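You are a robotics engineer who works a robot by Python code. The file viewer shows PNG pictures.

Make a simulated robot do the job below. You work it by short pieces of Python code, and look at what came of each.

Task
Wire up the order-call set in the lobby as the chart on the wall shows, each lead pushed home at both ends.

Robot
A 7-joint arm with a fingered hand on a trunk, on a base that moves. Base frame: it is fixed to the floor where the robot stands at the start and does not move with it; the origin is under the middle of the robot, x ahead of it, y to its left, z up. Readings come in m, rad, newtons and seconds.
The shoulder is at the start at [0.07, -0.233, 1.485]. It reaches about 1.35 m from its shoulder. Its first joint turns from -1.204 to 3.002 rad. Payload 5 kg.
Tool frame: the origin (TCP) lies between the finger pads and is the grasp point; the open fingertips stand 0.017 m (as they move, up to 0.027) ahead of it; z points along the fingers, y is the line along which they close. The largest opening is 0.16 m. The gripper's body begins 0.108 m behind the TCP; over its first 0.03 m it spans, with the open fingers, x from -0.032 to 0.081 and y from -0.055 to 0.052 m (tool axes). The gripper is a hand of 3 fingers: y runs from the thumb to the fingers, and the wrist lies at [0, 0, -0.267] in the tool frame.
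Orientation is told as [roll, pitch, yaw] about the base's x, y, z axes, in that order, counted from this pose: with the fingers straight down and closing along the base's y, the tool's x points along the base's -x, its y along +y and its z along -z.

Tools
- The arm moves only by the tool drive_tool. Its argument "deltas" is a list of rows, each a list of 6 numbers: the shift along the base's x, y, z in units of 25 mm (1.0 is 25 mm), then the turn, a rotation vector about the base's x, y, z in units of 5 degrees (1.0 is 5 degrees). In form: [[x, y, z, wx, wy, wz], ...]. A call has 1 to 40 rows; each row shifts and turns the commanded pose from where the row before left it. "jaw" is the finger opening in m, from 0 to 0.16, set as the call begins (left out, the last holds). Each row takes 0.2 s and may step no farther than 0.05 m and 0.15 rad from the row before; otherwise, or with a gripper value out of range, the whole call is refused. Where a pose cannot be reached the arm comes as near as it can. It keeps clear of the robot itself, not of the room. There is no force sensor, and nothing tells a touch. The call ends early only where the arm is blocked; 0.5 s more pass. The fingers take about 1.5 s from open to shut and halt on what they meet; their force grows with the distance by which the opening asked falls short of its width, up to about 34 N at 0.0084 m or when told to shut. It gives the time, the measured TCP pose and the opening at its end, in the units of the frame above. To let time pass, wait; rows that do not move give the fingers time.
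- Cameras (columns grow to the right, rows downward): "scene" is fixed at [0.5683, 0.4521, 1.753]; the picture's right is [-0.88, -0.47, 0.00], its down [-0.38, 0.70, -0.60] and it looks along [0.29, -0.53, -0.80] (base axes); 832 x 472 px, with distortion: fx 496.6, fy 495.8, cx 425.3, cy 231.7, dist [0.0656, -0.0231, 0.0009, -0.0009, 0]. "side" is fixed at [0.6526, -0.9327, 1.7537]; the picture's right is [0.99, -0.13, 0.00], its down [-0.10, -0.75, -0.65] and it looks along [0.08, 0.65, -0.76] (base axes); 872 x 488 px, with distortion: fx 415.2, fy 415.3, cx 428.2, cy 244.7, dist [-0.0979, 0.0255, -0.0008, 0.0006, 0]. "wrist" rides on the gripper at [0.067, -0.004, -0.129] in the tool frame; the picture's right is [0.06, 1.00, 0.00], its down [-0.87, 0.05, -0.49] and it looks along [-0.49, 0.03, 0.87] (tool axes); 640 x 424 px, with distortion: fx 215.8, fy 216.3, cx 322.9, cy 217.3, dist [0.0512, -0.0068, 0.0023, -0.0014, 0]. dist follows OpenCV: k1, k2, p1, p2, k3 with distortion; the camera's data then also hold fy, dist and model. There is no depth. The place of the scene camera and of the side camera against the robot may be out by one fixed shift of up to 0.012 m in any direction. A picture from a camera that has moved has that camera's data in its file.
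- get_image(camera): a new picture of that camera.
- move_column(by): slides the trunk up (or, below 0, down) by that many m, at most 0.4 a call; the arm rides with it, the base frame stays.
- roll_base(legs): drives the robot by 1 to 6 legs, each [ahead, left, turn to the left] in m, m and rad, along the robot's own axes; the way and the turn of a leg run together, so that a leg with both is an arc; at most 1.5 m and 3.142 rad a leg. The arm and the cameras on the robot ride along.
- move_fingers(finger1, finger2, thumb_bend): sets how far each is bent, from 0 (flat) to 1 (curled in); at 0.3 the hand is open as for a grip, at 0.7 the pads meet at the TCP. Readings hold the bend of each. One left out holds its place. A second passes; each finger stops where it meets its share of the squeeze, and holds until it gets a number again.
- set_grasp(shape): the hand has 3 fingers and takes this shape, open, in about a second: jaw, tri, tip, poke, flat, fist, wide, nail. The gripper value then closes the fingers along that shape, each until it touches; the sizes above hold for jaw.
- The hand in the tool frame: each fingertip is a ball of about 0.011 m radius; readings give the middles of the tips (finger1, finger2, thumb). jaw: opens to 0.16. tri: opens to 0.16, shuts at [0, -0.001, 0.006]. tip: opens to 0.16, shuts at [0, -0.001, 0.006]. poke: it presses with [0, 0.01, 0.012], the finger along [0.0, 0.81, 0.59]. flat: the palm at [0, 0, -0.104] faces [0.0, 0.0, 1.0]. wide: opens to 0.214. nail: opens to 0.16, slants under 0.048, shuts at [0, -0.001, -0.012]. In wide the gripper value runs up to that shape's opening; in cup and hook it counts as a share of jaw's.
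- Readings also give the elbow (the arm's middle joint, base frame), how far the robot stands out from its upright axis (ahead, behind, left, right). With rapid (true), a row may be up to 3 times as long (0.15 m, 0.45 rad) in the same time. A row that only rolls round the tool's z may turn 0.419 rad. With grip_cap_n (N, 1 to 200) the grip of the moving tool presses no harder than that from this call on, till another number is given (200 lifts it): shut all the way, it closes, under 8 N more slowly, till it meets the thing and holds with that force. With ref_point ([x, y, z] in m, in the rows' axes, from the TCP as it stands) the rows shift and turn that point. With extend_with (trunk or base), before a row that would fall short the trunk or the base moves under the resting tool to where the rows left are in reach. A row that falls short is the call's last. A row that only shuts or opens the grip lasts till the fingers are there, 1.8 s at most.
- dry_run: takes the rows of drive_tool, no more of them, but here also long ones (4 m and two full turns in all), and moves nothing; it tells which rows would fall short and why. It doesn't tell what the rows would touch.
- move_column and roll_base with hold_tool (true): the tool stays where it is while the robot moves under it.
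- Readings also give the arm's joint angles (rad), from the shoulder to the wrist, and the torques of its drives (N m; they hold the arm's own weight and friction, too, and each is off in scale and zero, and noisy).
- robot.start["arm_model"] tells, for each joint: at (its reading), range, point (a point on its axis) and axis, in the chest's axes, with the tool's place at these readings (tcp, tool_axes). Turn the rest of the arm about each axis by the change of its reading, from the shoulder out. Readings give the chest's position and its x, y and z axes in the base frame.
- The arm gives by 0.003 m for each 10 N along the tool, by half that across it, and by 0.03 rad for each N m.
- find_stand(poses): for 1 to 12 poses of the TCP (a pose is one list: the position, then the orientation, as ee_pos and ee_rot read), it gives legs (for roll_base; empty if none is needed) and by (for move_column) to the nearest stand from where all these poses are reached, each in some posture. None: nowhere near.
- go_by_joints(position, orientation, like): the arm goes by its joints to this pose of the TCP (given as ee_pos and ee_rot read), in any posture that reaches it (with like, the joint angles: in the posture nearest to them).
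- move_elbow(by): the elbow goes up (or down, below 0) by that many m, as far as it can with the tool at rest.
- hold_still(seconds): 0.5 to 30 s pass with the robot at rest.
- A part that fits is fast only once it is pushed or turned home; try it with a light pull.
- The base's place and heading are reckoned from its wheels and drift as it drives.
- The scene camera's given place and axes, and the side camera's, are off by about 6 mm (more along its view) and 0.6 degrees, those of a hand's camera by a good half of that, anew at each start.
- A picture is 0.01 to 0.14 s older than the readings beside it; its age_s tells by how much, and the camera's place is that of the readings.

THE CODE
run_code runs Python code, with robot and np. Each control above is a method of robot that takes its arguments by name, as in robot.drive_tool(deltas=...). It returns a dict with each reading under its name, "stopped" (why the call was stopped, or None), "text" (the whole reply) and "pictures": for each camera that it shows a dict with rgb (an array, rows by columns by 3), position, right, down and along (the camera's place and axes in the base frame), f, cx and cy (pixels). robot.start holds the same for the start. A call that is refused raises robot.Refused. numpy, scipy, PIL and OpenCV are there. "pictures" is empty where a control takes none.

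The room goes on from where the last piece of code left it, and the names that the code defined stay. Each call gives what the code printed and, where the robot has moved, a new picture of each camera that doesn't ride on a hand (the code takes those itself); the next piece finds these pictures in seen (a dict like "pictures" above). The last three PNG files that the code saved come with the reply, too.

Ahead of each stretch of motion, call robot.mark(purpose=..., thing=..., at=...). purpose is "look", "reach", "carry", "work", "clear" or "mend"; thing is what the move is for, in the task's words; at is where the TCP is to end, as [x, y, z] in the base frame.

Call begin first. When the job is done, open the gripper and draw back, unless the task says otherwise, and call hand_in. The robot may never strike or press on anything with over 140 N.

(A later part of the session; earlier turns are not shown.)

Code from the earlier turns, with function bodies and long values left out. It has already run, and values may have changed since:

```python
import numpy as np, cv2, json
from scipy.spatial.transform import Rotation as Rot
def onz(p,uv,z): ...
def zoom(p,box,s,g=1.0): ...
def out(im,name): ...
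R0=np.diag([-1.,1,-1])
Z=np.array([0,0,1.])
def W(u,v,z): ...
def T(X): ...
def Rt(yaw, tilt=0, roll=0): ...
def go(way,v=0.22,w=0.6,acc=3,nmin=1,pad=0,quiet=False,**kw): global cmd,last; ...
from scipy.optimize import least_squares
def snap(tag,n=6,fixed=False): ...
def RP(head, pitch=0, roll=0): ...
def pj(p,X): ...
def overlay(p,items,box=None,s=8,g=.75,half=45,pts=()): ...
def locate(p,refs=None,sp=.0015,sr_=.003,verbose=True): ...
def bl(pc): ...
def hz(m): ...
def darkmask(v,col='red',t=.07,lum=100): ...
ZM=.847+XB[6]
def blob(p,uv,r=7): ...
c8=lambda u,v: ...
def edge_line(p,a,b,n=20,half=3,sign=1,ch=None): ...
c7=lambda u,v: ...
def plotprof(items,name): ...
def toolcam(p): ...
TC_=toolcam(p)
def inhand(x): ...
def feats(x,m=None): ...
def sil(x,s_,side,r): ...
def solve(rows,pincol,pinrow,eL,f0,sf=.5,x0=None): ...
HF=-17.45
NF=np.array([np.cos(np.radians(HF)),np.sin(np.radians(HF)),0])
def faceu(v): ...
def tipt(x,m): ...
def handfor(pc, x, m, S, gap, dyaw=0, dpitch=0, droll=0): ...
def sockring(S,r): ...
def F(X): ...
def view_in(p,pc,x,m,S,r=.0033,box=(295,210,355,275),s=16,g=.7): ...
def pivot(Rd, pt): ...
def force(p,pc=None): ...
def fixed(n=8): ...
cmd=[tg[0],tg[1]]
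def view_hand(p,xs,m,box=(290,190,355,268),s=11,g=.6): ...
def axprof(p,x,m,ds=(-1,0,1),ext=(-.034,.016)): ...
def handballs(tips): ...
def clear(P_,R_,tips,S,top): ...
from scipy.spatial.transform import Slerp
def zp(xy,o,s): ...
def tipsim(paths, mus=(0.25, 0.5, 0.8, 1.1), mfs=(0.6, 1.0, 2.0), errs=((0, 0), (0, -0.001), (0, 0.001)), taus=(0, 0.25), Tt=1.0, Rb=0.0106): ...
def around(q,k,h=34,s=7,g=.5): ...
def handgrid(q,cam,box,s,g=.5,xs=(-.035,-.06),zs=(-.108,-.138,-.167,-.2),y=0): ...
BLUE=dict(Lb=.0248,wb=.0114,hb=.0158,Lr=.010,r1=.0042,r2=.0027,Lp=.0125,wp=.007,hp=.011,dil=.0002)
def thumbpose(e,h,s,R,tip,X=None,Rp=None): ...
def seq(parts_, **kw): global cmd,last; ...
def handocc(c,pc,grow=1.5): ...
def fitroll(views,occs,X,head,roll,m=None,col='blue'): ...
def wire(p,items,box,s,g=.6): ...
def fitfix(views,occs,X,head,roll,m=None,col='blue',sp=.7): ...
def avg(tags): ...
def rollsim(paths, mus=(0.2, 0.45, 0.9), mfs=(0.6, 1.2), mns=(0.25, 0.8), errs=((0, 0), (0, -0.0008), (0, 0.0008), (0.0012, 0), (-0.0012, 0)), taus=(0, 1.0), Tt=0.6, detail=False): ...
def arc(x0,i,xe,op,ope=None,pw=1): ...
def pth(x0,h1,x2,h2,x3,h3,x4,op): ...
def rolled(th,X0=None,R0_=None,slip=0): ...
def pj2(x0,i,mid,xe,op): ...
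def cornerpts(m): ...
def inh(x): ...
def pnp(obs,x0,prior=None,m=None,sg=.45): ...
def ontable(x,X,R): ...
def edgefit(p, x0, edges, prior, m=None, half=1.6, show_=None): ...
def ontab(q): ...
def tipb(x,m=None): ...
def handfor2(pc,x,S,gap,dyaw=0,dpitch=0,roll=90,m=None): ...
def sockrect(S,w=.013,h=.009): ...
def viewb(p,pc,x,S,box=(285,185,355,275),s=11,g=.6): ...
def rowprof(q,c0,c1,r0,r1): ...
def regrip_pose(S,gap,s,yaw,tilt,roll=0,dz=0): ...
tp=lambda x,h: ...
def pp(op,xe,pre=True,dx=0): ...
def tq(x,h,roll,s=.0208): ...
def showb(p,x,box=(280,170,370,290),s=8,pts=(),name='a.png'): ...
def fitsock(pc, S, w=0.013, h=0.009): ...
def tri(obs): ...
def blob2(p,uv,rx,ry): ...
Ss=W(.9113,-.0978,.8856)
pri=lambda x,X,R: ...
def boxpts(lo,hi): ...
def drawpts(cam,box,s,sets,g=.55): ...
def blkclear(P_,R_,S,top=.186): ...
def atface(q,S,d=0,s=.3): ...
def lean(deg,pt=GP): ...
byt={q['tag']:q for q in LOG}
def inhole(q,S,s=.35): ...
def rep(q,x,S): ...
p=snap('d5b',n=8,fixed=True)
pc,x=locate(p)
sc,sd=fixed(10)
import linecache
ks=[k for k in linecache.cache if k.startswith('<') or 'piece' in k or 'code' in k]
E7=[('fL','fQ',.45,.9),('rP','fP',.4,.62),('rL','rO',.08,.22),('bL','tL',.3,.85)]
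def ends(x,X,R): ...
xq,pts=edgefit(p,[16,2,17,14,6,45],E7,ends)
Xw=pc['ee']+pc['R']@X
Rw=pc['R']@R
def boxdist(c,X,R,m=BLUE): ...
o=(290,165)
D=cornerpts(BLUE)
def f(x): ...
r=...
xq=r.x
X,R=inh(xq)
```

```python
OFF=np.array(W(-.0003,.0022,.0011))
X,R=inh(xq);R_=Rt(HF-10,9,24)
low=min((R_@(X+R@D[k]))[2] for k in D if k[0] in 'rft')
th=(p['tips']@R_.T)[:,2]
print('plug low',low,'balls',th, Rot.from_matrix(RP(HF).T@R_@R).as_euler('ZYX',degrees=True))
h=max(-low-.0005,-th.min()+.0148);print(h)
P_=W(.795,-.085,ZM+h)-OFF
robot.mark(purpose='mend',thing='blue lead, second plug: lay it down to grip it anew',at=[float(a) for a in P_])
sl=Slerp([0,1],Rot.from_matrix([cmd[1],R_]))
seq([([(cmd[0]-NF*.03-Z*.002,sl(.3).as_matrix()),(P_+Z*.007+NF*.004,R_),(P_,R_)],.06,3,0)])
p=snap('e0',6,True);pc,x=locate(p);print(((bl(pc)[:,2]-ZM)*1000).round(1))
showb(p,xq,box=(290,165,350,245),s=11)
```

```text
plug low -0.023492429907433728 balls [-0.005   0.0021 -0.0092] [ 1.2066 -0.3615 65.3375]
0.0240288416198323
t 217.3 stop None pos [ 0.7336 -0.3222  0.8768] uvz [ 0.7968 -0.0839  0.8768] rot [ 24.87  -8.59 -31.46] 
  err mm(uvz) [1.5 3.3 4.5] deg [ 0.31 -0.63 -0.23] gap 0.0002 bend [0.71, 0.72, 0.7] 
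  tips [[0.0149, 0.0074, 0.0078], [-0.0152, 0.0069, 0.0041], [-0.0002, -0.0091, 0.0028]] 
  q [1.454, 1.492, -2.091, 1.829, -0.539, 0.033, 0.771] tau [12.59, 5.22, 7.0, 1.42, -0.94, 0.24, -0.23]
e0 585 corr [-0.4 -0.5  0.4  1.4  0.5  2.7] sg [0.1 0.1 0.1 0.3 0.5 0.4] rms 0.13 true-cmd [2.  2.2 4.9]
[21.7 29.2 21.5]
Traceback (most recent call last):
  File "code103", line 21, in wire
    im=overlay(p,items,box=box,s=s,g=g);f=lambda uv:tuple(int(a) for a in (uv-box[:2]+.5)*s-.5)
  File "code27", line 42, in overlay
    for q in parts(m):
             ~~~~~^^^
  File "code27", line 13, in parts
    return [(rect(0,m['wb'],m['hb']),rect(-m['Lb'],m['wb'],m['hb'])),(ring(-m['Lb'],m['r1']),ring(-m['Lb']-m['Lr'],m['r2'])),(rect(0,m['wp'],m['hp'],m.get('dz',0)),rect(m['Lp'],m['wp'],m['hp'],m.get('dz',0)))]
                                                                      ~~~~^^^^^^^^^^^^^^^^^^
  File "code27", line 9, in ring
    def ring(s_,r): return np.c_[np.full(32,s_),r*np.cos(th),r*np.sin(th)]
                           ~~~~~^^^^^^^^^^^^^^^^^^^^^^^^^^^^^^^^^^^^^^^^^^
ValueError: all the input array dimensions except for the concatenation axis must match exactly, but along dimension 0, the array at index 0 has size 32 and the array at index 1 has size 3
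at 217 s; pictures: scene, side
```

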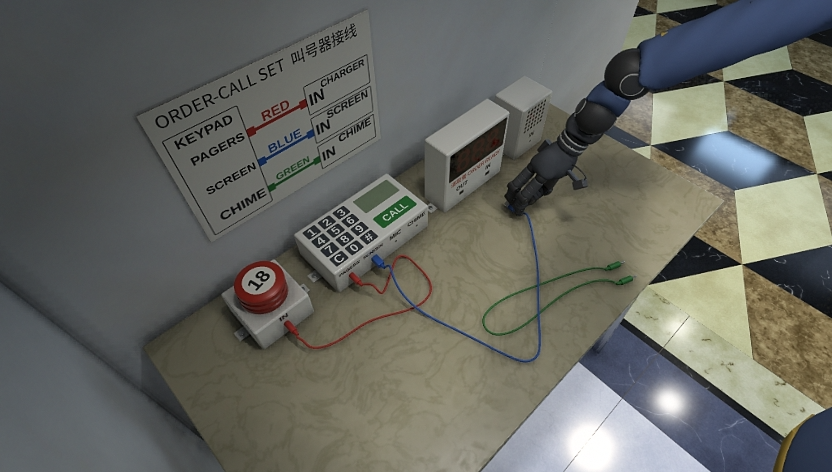

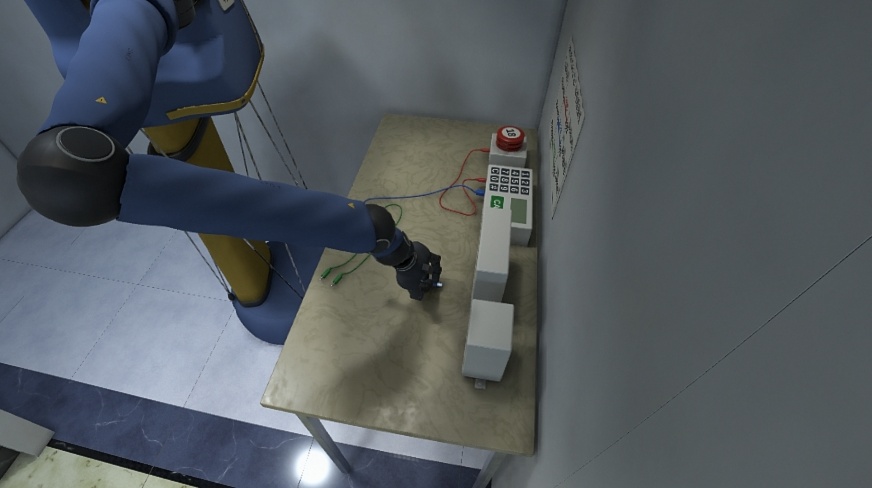

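```python
th=np.linspace(0,2*np.pi,32,endpoint=False)
sc,sd=fixed(10)
out(np.hstack([zoom(p,(270,140,380,260),7,.5),cv2.resize(zoom(sd,(410,262,460,312),12,.5),(840,840))]),'a.png')
out(zoom(sc,(485,175,555,245),12,.5),'b.png')
```

```text
at 217 s; pictures: a.png, b.png
```

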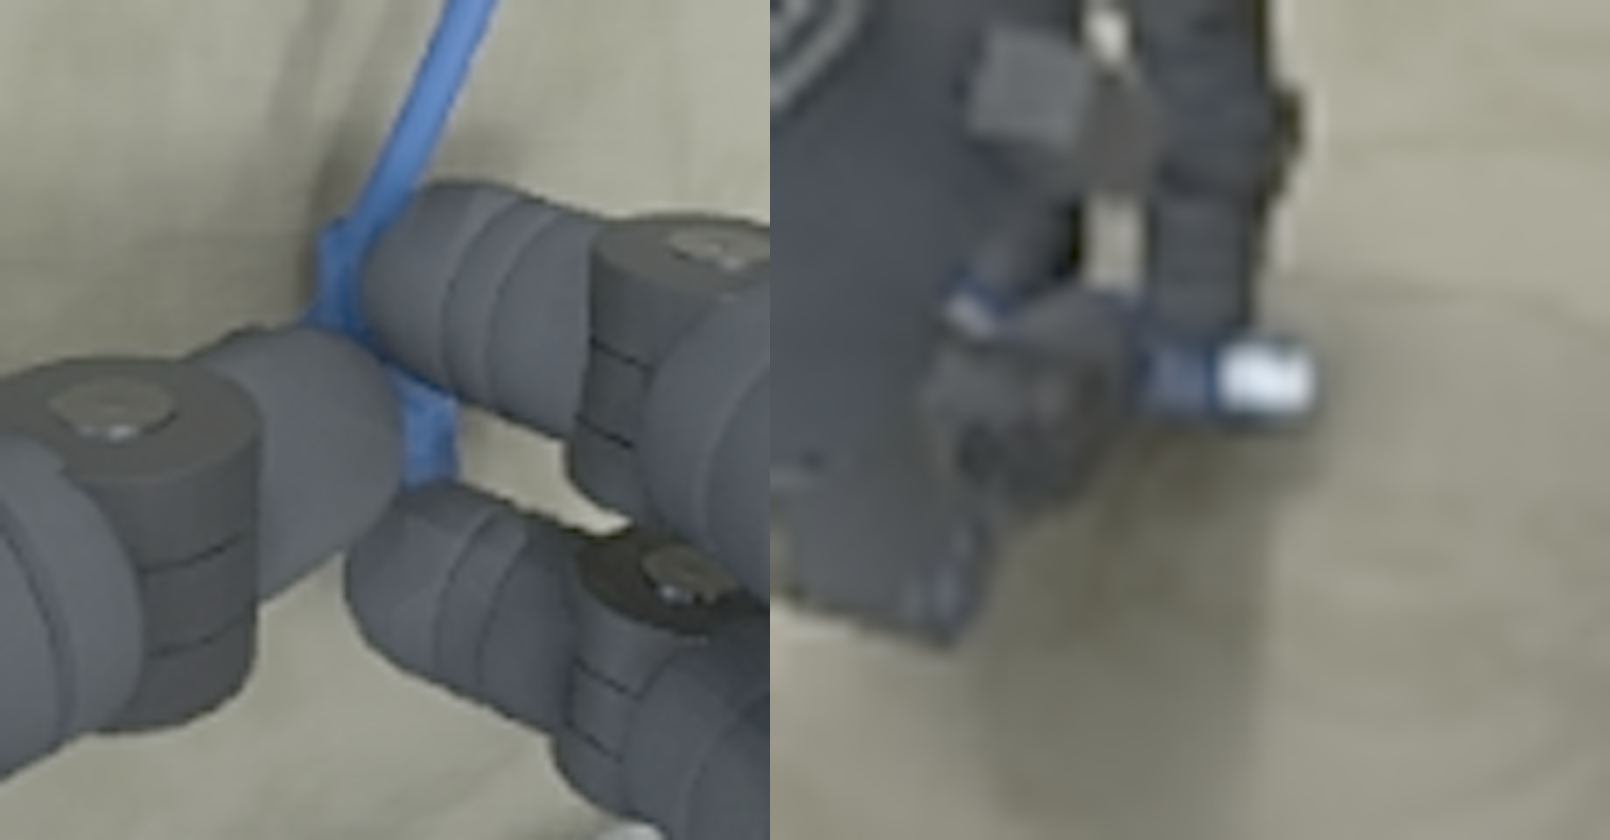

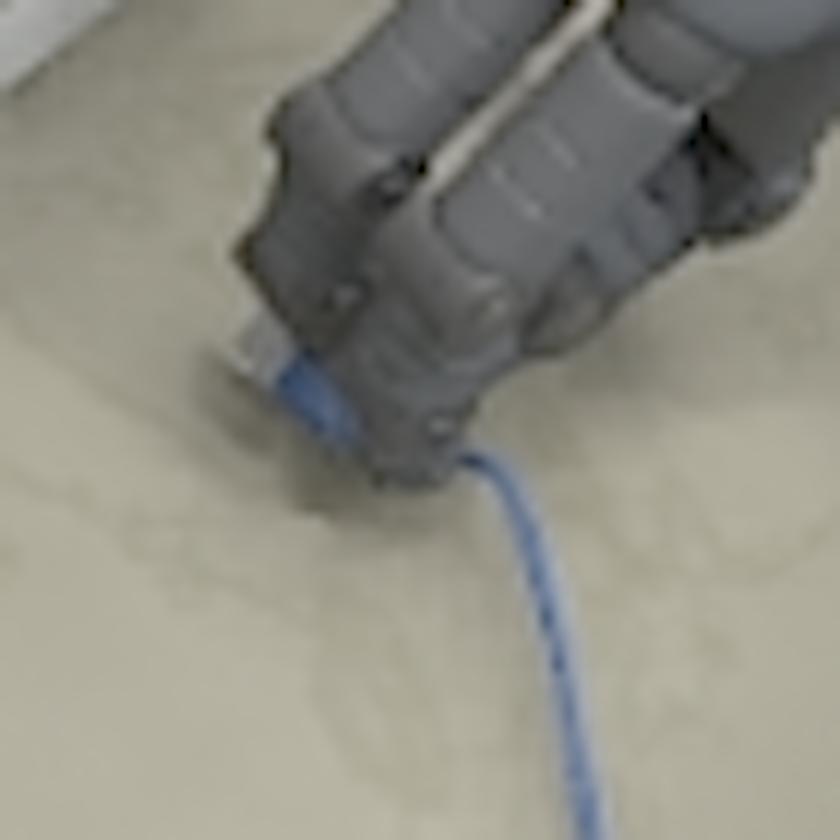

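```python
R2=Rt(HF+2,3,-8);P2=W(.797,-.083,ZM+.047)-OFF
robot.mark(purpose='mend',thing='blue lead, second plug: grip it anew',at=[float(a) for a in P2])
seq([([(cmd[0]+Z*.012,cmd[1]),(P2,R2)],.04,2,0)],jaw=.004,grip_cap_n=20)
p=snap('e1',6,True);pc,x=locate(p);print(((bl(pc)[:,2]-ZM)*1000).round(1))
sc,sd=fixed(10)
out(np.hstack([zoom(p,(270,130,380,250),7,.5),cv2.resize(zoom(sd,(410,262,460,312),12,.5),(840,840))]),'a.png')
out(zoom(sc,(485,175,555,245),12,.5),'b.png')
```

```text
t 219.4 stop None pos [ 0.7343 -0.3205  0.8957] uvz [ 0.797  -0.0821  0.8957] rot [ -7.91  -2.52 -14.95] 
  err mm(uvz) [-0.3  3.1  0.4] deg [0.22 0.41 0.08] gap 0.0045 bend [0.69, 0.69, 0.69] 
  tips [[0.0156, 0.0124, 0.006], [-0.0152, 0.0123, 0.0064], [-0.0002, -0.0134, 0.0053]] 
  q [1.63, 1.222, -2.155, 1.854, -1.131, -0.251, 0.869] tau [31.18, -1.44, 11.56, -0.26, -0.36, -0.48, -0.23]
e1 759 corr [-0.4 -0.4  1.2  1.2 -2.1  0.1] sg [0.1 0.1 0.  0.2 0.6 0.2] rms 0.13 true-cmd [0.3 2.7 1.5]
[39.1 40.1 44. ]
at 219 s; pictures: scene, side, a.png, b.png
```

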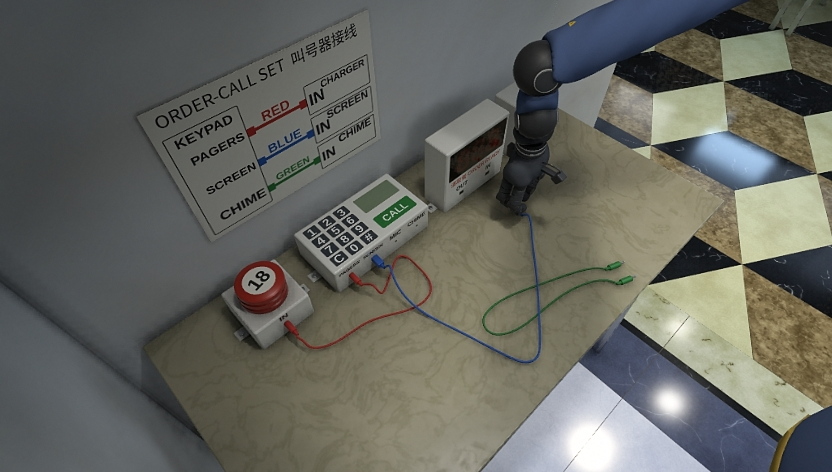

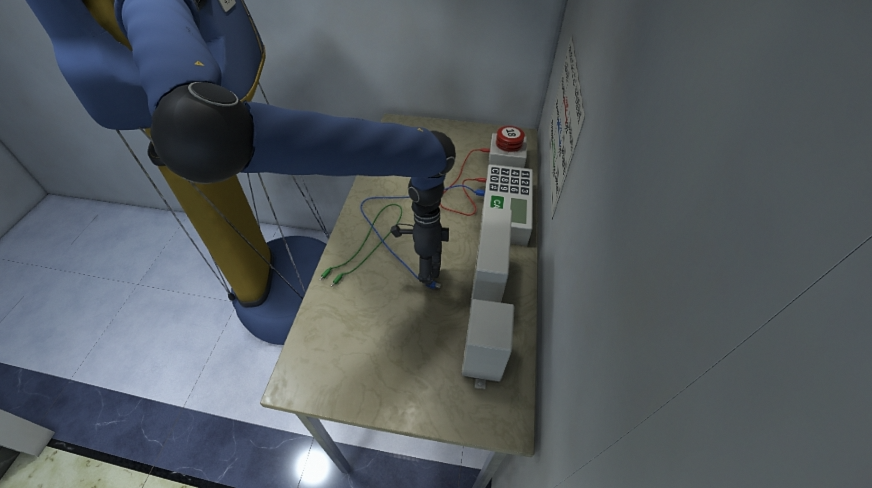

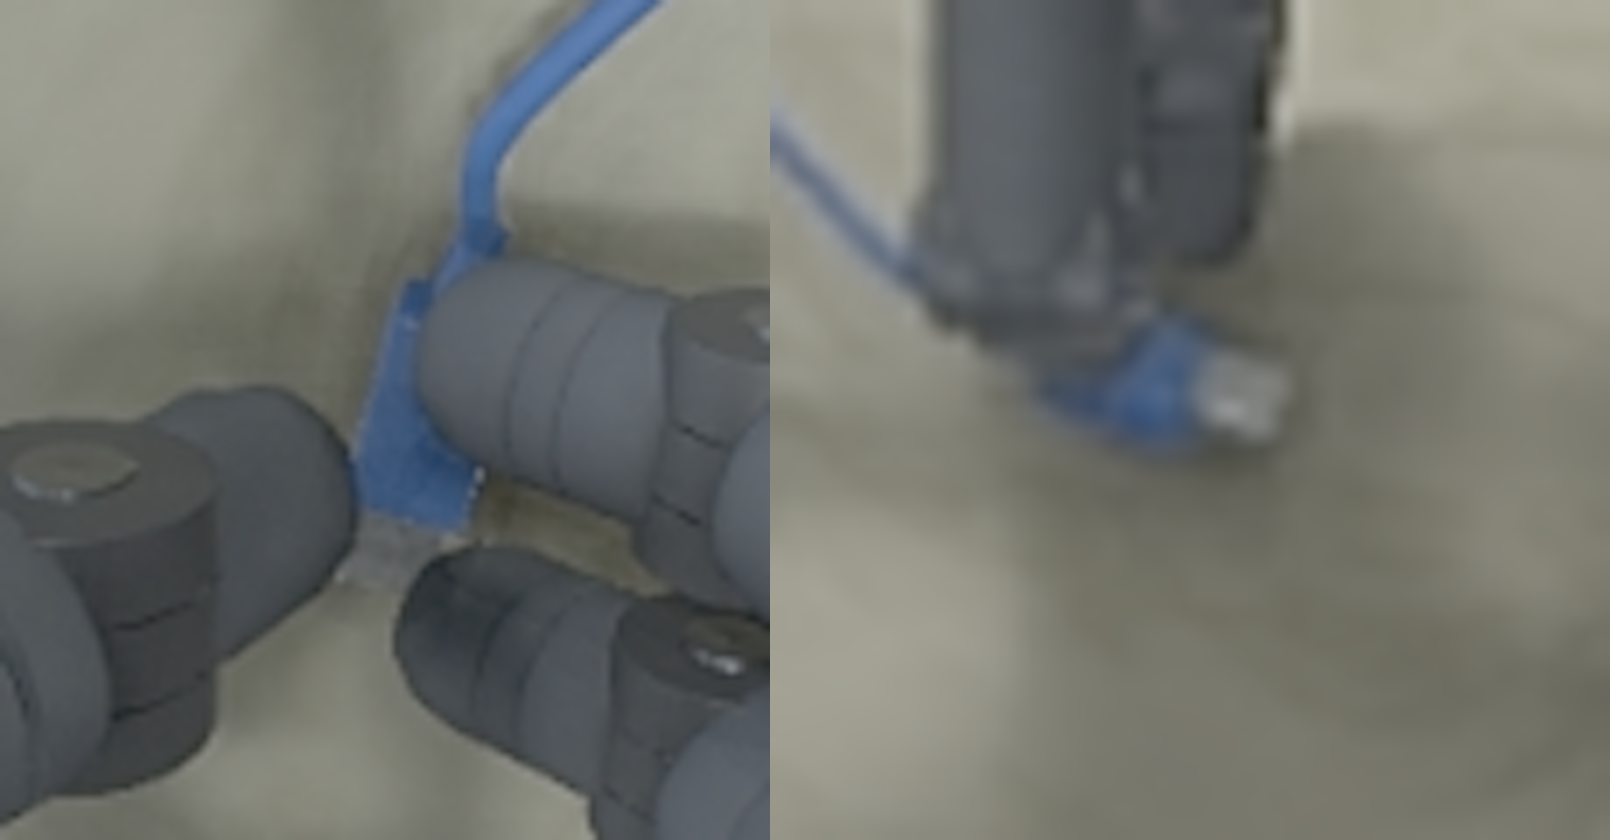

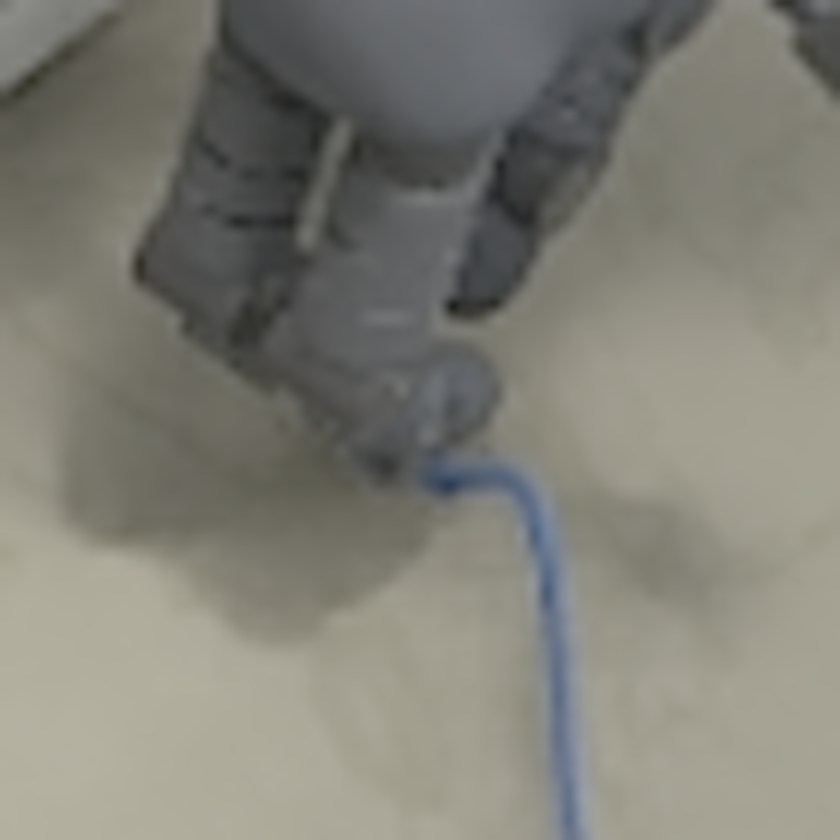

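```python
def tox(q,Xw,Rw):
    X=q['R'].T@(Xw-q['ee']);e=Rot.from_matrix(R0.T@q['R'].T@Rw).as_euler('ZYX',degrees=True)
    return np.array([-X[0]*1000,X[1]*1000,X[2]*1000,e[0],e[1],e[2]])
def tow(q,x): X,R=inh(x);return q['ee']+q['R']@X,q['R']@R
def flatprior(q,sp=.3):
    def f(x,X,R):
        Xw,Rw=tow(q,x);return [(Xw[2]-ZM-.0059)/.0001,np.degrees(Rw[2,0])/sp,np.degrees(Rw[2,2])/sp]
    return f
o=(270,130);A_=onz(pc,zp((410,520),o,7),ZM+.0118);B_=onz(pc,zp((462,322),o,7),ZM+.0118)
hd=np.degrees(np.arctan2(*(A_-B_)[[1,0]]));print(hd,np.linalg.norm(A_-B_))
x0=tox(pc,A_-Z*.0059,RP(hd,0,90))
E8=[('fQ','fP',.15,.9),('rQ','fQ',.1,.55),('rP','fP',.82,.96),('tQ','tP',.15,.5)]
xe,pts=edgefit(p,x0,E8,flatprior(pc))
XB,RB=tow(pc,xe);hB=np.degrees(np.arctan2(RB[1,0],RB[0,0]));print(T(XB),hB)
showb(p,xe,box=(300,145,360,225),s=11,pts=pts)
out(overlay(sd,[(BLUE,XB,RB)],half=14,s=24,g=.5),'b.png')
```

```text
-24.29912601008604 0.026220718843369073
[16.   5.  42.  -8.   3.8 97.4] sg [0.1 0.3 0.1 0.9 0.3 0.3] {'fQfP': 0.08, 'rQfQ': 0.14, 'rPfP': -0.31, 'tQtP': -0.27}
[ 0.8147 -0.0824  0.8553] -23.419863856534555
at 219 s; pictures: a.png, b.png
```

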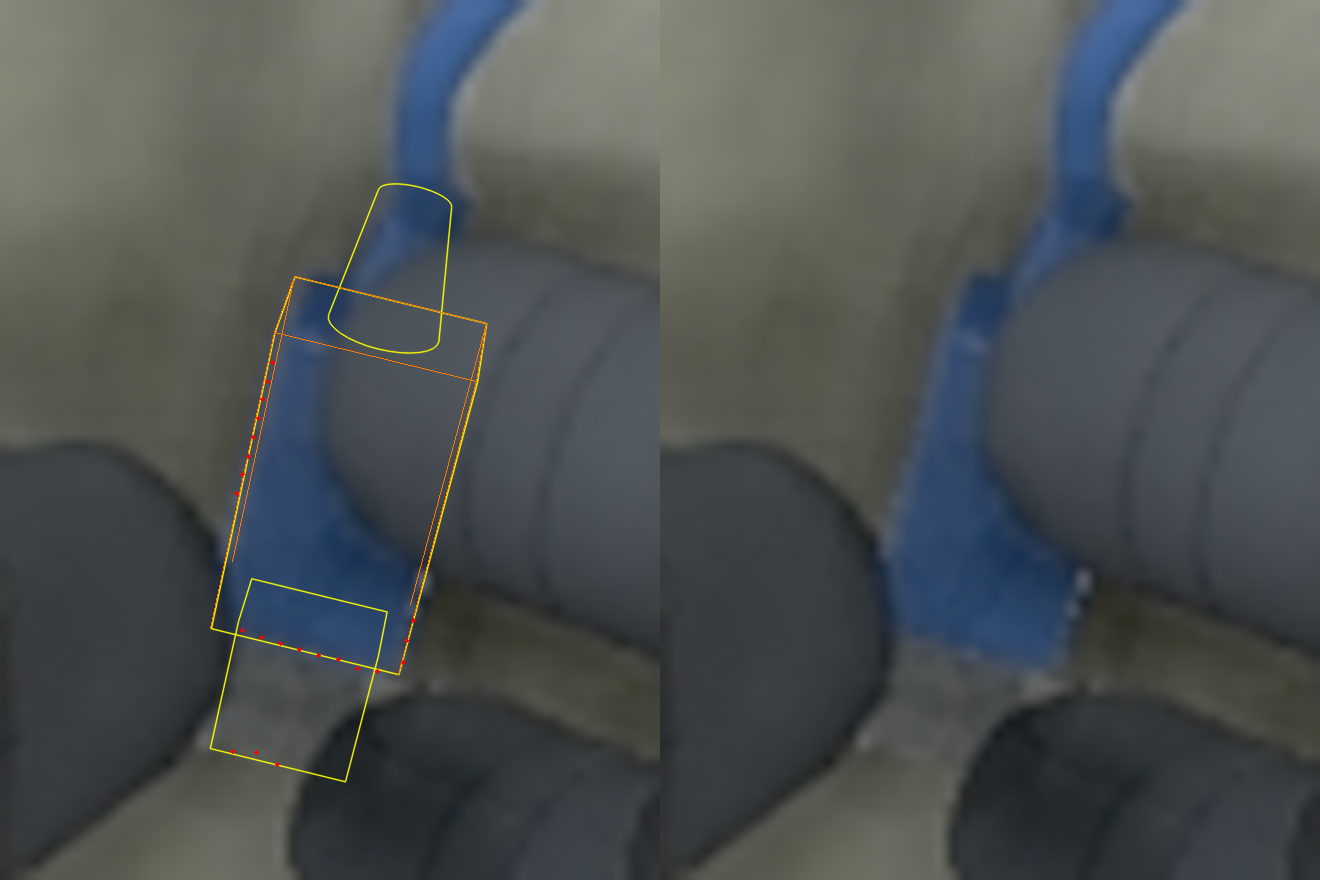

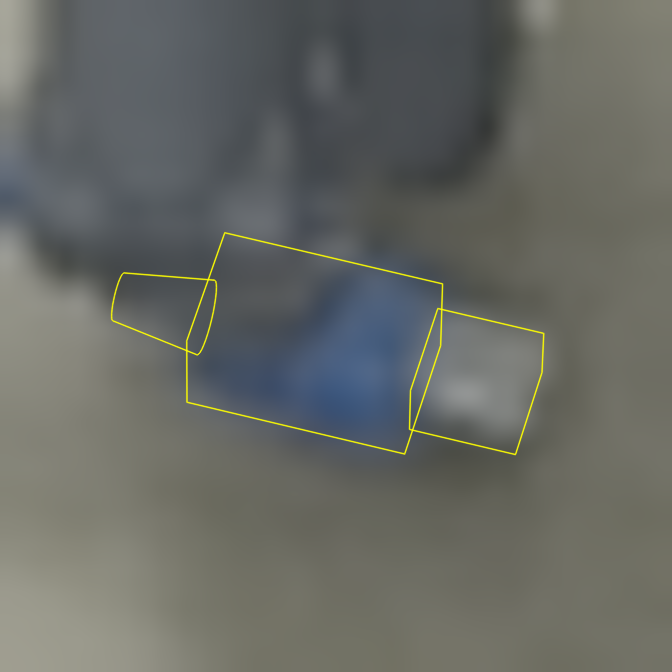

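```python
OFF=pc['ee']-pc['cmd'][0]
aB=RB[:,0];Rg=Rt(hB,3.7,1.2)
Pg=XB-aB*.0222;Pg=np.r_[Pg[:2],ZM+.0198]-OFF+np.cross(Z,aB)*.0005
robot.mark(purpose='reach',thing='blue lead, second plug',at=[float(a) for a in Pg])
seq([([(Pg+Z*.016,Rg)],.03,2,0),([(Pg,Rg)],.03,2,0)],jaw=.024)
p=snap('e2',8,True);pc,x=locate(p);print(((bl(pc)[:,2]-ZM)*1000).round(1))
E9=[('fQ','fP',.15,.85),('rQ','fQ',.1,.9),('rP','fP',.1,.9),('tQ','tP',.15,.85),('rL','rO',.05,.2),('rL','rO',.8,.95),('bP','tP',.5,.85),('bQ','tQ',.5,.85)]
xe,pts=edgefit(p,tox(pc,XB,RB),E9,flatprior(pc))
showb(p,xe,box=(290,175,350,255),s=11,pts=pts)
```

```text
t 221.4 stop None pos [ 0.731  -0.3175  0.8692] uvz [ 0.7929 -0.0802  0.8692] rot [  1.15  -3.61 -23.49] 
  err mm(uvz) [-0.3  2.1  1.5] deg [-0.02  0.1   0.  ] gap 0.024 bend [0.64, 0.64, 0.64] 
  tips [[0.0146, 0.0222, 0.0059], [-0.0149, 0.0217, 0.0078], [0.0001, -0.0244, 0.0054]] 
  q [1.56, 1.292, -2.124, 1.831, -0.969, -0.185, 0.897] tau [27.36, -0.27, 11.72, 1.65, 0.24, -0.03, -0.21]
e2 582 corr [-0.2 -0.1  0.6 -1.3 -1.   2.5] sg [0.1 0.1 0.1 0.2 0.7 0.3] rms 0.17 true-cmd [0.1 2.  2.1]
[13.9 13.9 14.5]
[20.8 -0.5 15.8 -1.8  3.6 88.7] sg [0.1 0.1 0.1 0.4 0.3 0.3] {'fQfP': 0.17, 'rQfQ': 0.05, 'rPfP': -0.11, 'tQtP': 0.11, 'rLrO': -0.35, 'bPtP': 0.05, 'bQtQ': 0.71}
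at 221 s; pictures: scene, side, a.png
```

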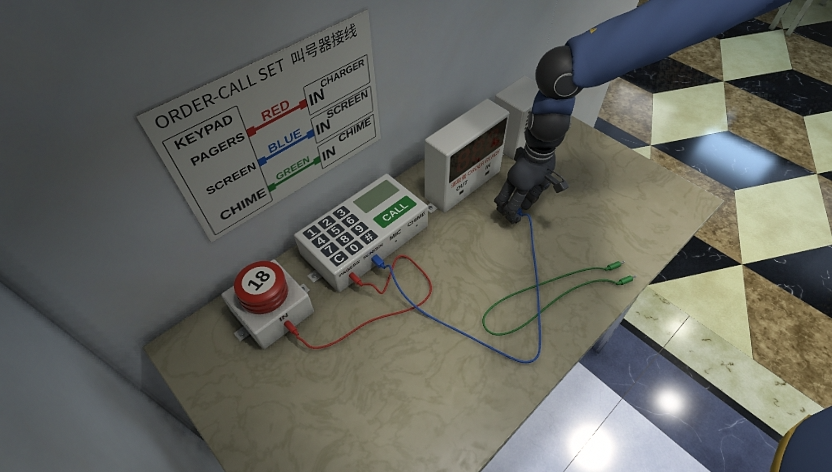

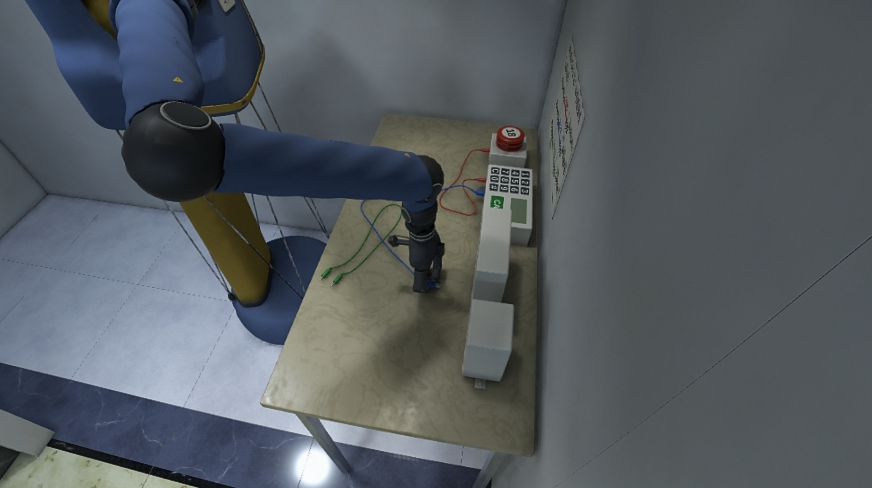

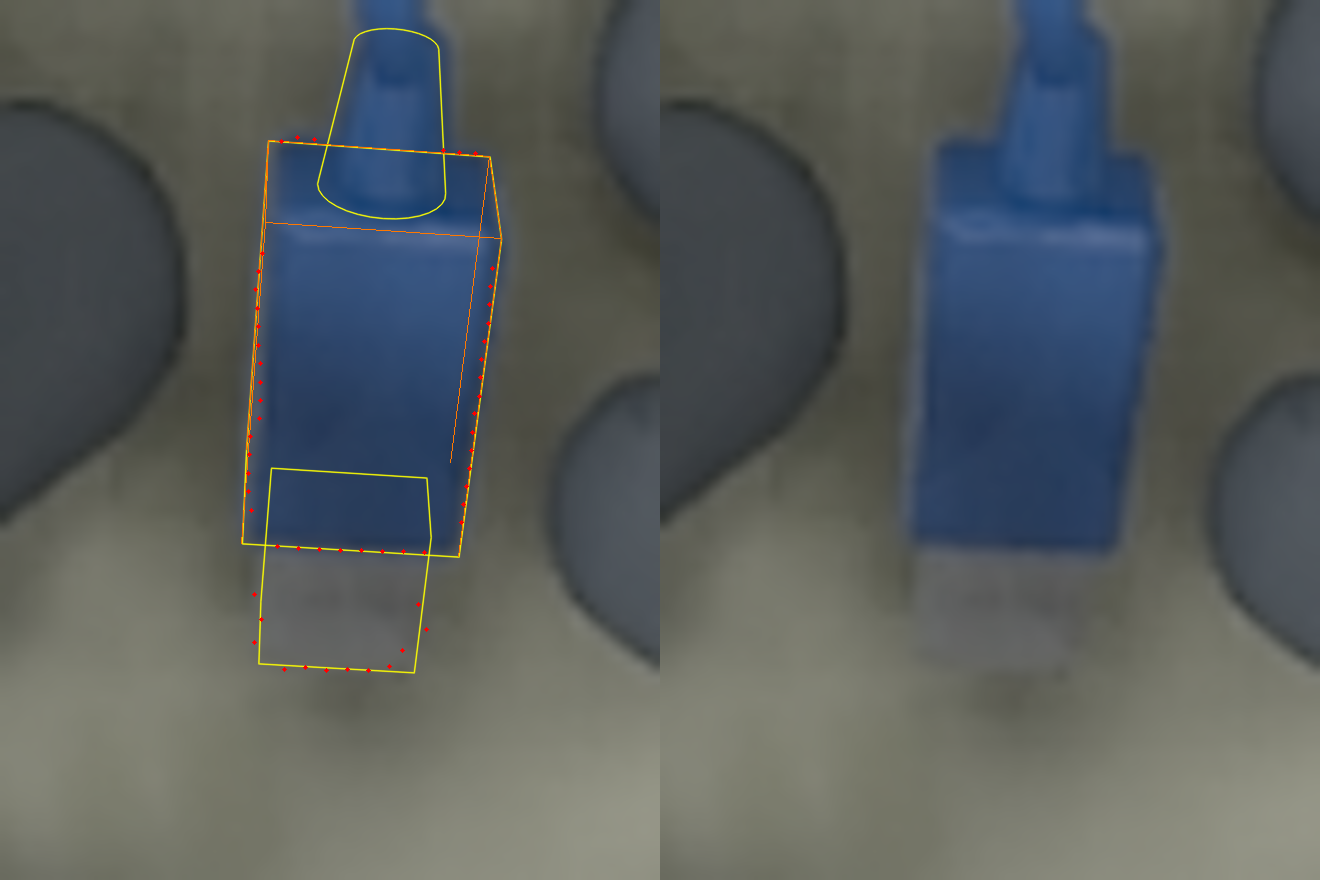

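```python
pe2=p;xe2=xe.copy()
go([(cmd[0]-Z*.0006,cmd[1])],acc=1,jaw=.004,grip_cap_n=8,pad=2,quiet=True)
q=snap('e3',4)
go([tuple(cmd)],acc=1,jaw=0.,grip_cap_n=18,pad=1)
p=snap('e4',8);pc,x=locate(p);print(((bl(pc)[:,2]-ZM)*1000).round(1))
showb(q,xe,box=(290,175,350,255),s=11,name='b.png')
showb(p,xe,box=(290,175,350,255),s=11)
```

```text
t 225.1 stop None pos [ 0.7313 -0.3174  0.8691] uvz [ 0.7932 -0.08    0.8691] rot [  1.2   -3.55 -23.38] 
  err mm(uvz) [-0.1  2.3  2. ] deg [0.06 0.13 0.12] gap 0.0075 bend [0.69, 0.68, 0.68] 
  tips [[0.0148, 0.0134, 0.006], [-0.0155, 0.0144, 0.0072], [0.0003, -0.0148, 0.0029]] 
  q [1.56, 1.292, -2.122, 1.829, -0.969, -0.183, 0.897] tau [27.2, 0.64, 11.39, 0.23, 0.41, -0.2, -0.3]
e4 605 corr [-0.1  0.   0.6 -0.3 -1.7  0.2] sg [0.1 0.1 0.  0.2 0.7 0.3] rms 0.15 true-cmd [0.5 2.3 2.6]
[13.7 14.4 17.1]
at 228 s; pictures: scene, side, b.png, a.png
```

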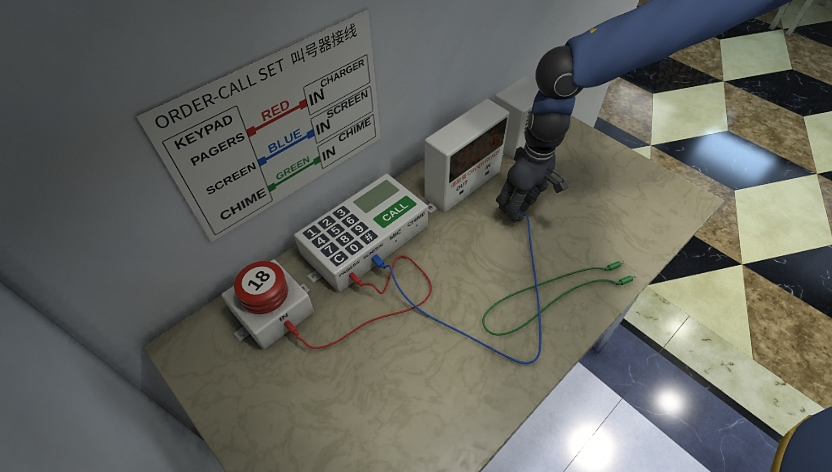

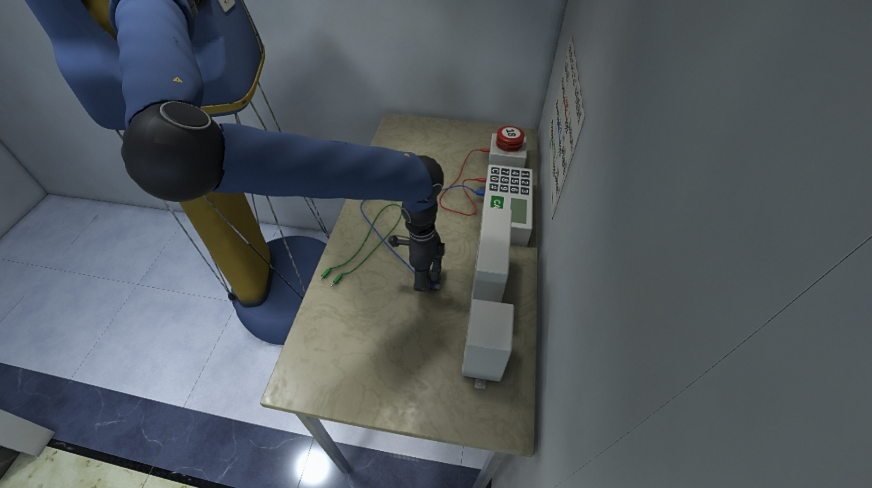

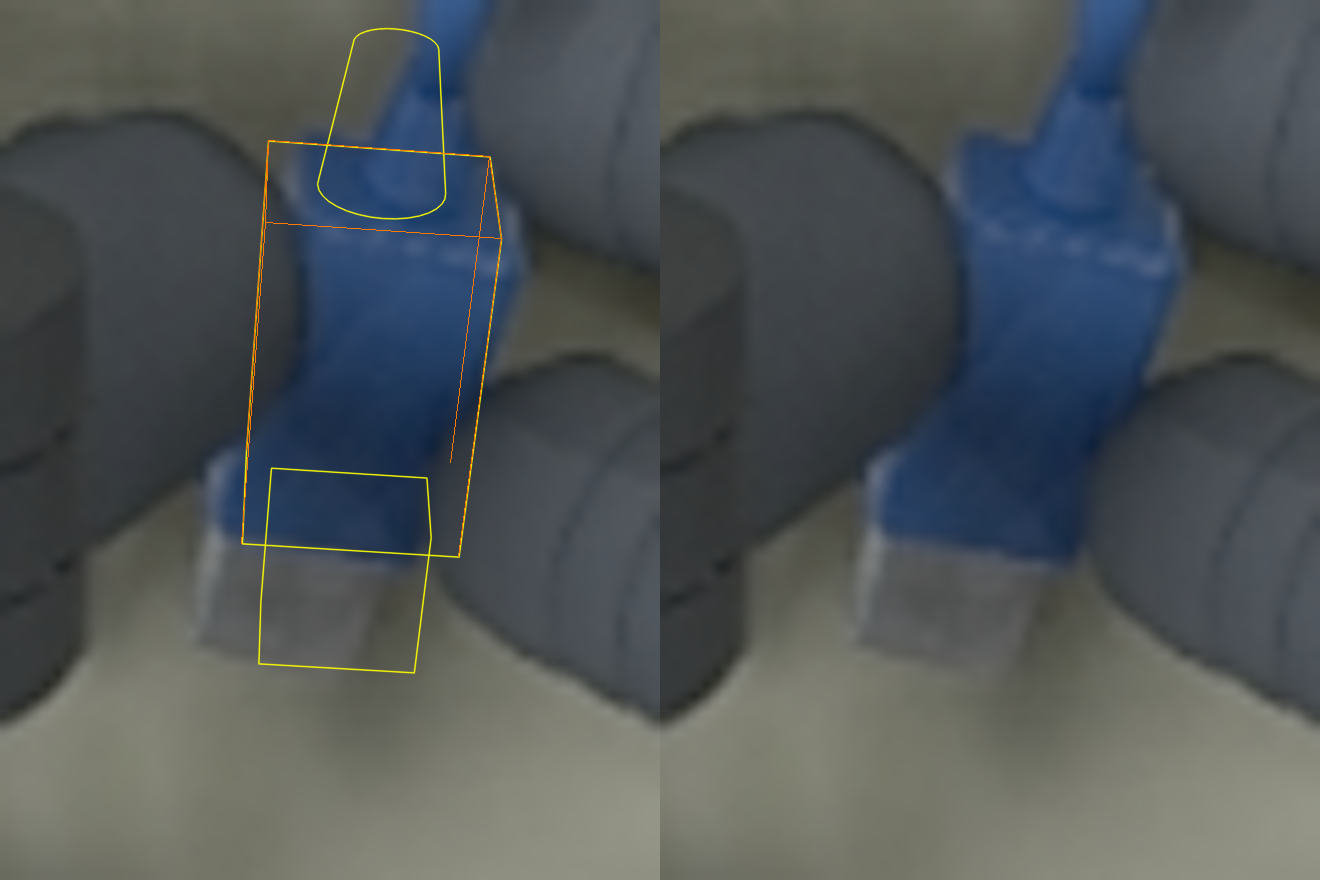

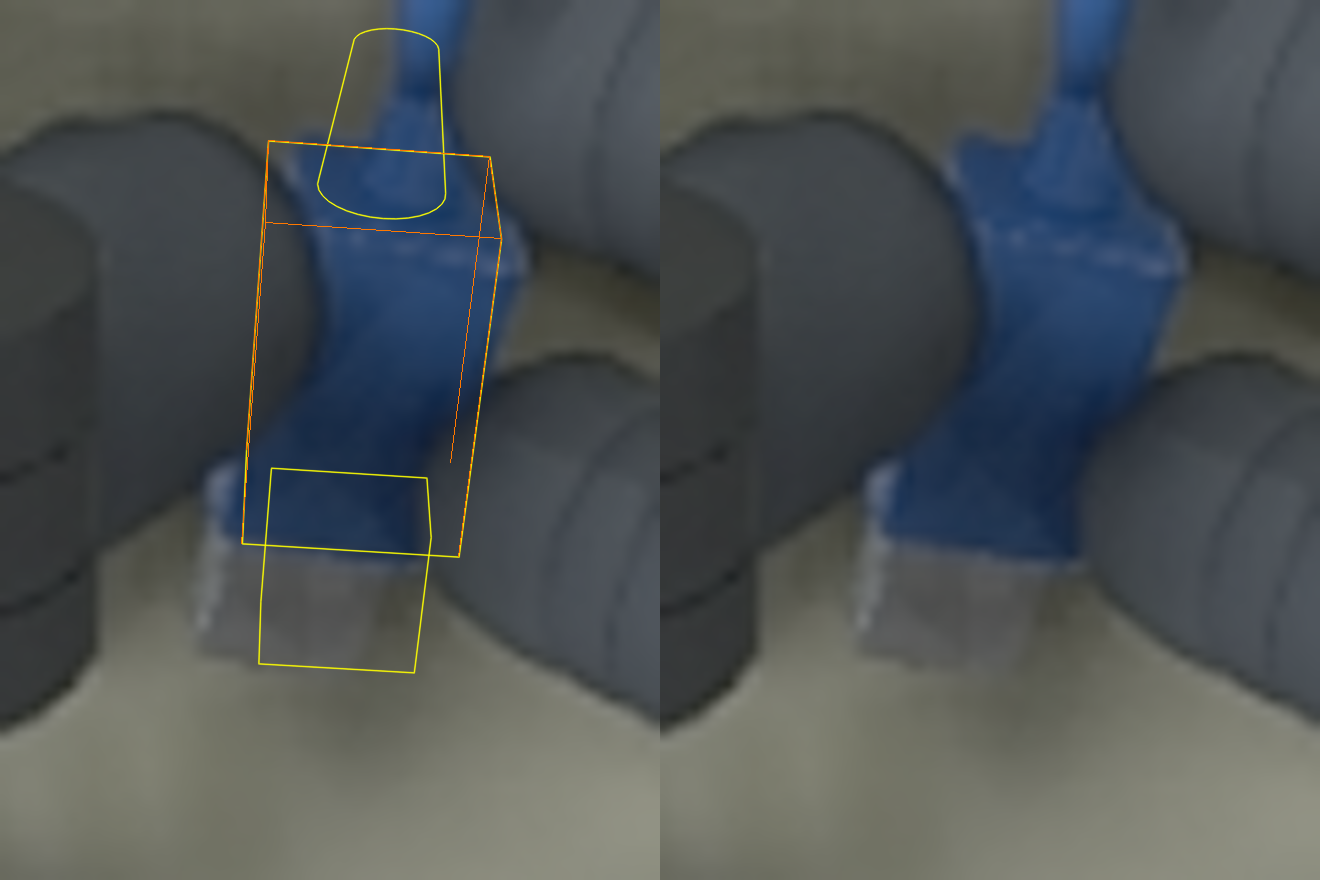

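```python
E10=[('fQ','fP',.15,.85),('rP','fP',.05,.4),('rQ','fQ',.8,.95),('tQ','tP',.15,.85),('rL','rO',.05,.2),('bP','tP',.5,.85)]
xe,pts=edgefit(p,[21.2,-2.5,15.8,-10,3.6,88],E10,flatprior(pc,sp=1.0));pe4=p
showb(p,xe,box=(290,175,350,255),s=11,pts=pts,name='b.png')
robot.mark(purpose='carry',thing='blue lead, second plug, to screen IN',at=[float(a) for a in W(.875,-.093,.9)])
go([(cmd[0]+Z*.02,cmd[1])],v=.04,acc=2)
p=snap('e5',8);pc,x=locate(p)
showb(p,xe,box=(290,175,350,255),s=11)
```

```text
[ 21.1  -2.9  15.7 -11.5   3.1  88.1] sg [0.1 0.1 0.1 0.5 0.9 0.9] {'fQfP': 0.14, 'rPfP': 0.02, 'rQfQ': 0.42, 'tQtP': -0.05, 'rLrO': -0.56, 'bPtP': -0.14}
t 229.6 stop None pos [ 0.7311 -0.316   0.8867] uvz [ 0.7926 -0.0788  0.8867] rot [  1.2   -3.55 -23.38] 
  err mm(uvz) [-0.7  3.6 -0.4] deg [0.06 0.13 0.12] gap 0.0068 bend [0.69, 0.68, 0.68] 
  tips [[0.0148, 0.0134, 0.006], [-0.0155, 0.0144, 0.0072], [0.0003, -0.0148, 0.0029]] 
  q [1.566, 1.306, -2.098, 1.847, -1.002, -0.183, 0.901] tau [29.22, 0.81, 12.72, 0.67, 0.06, -0.32, -0.25]
e5 730 corr [-0.4 -0.8  0.9 -1.3 -1.7  0.7] sg [0.1 0.1 0.  0.2 0.6 0.2] rms 0.15 true-cmd [0.1 2.8 0.6]
at 230 s; pictures: scene, side, b.png, a.png
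```

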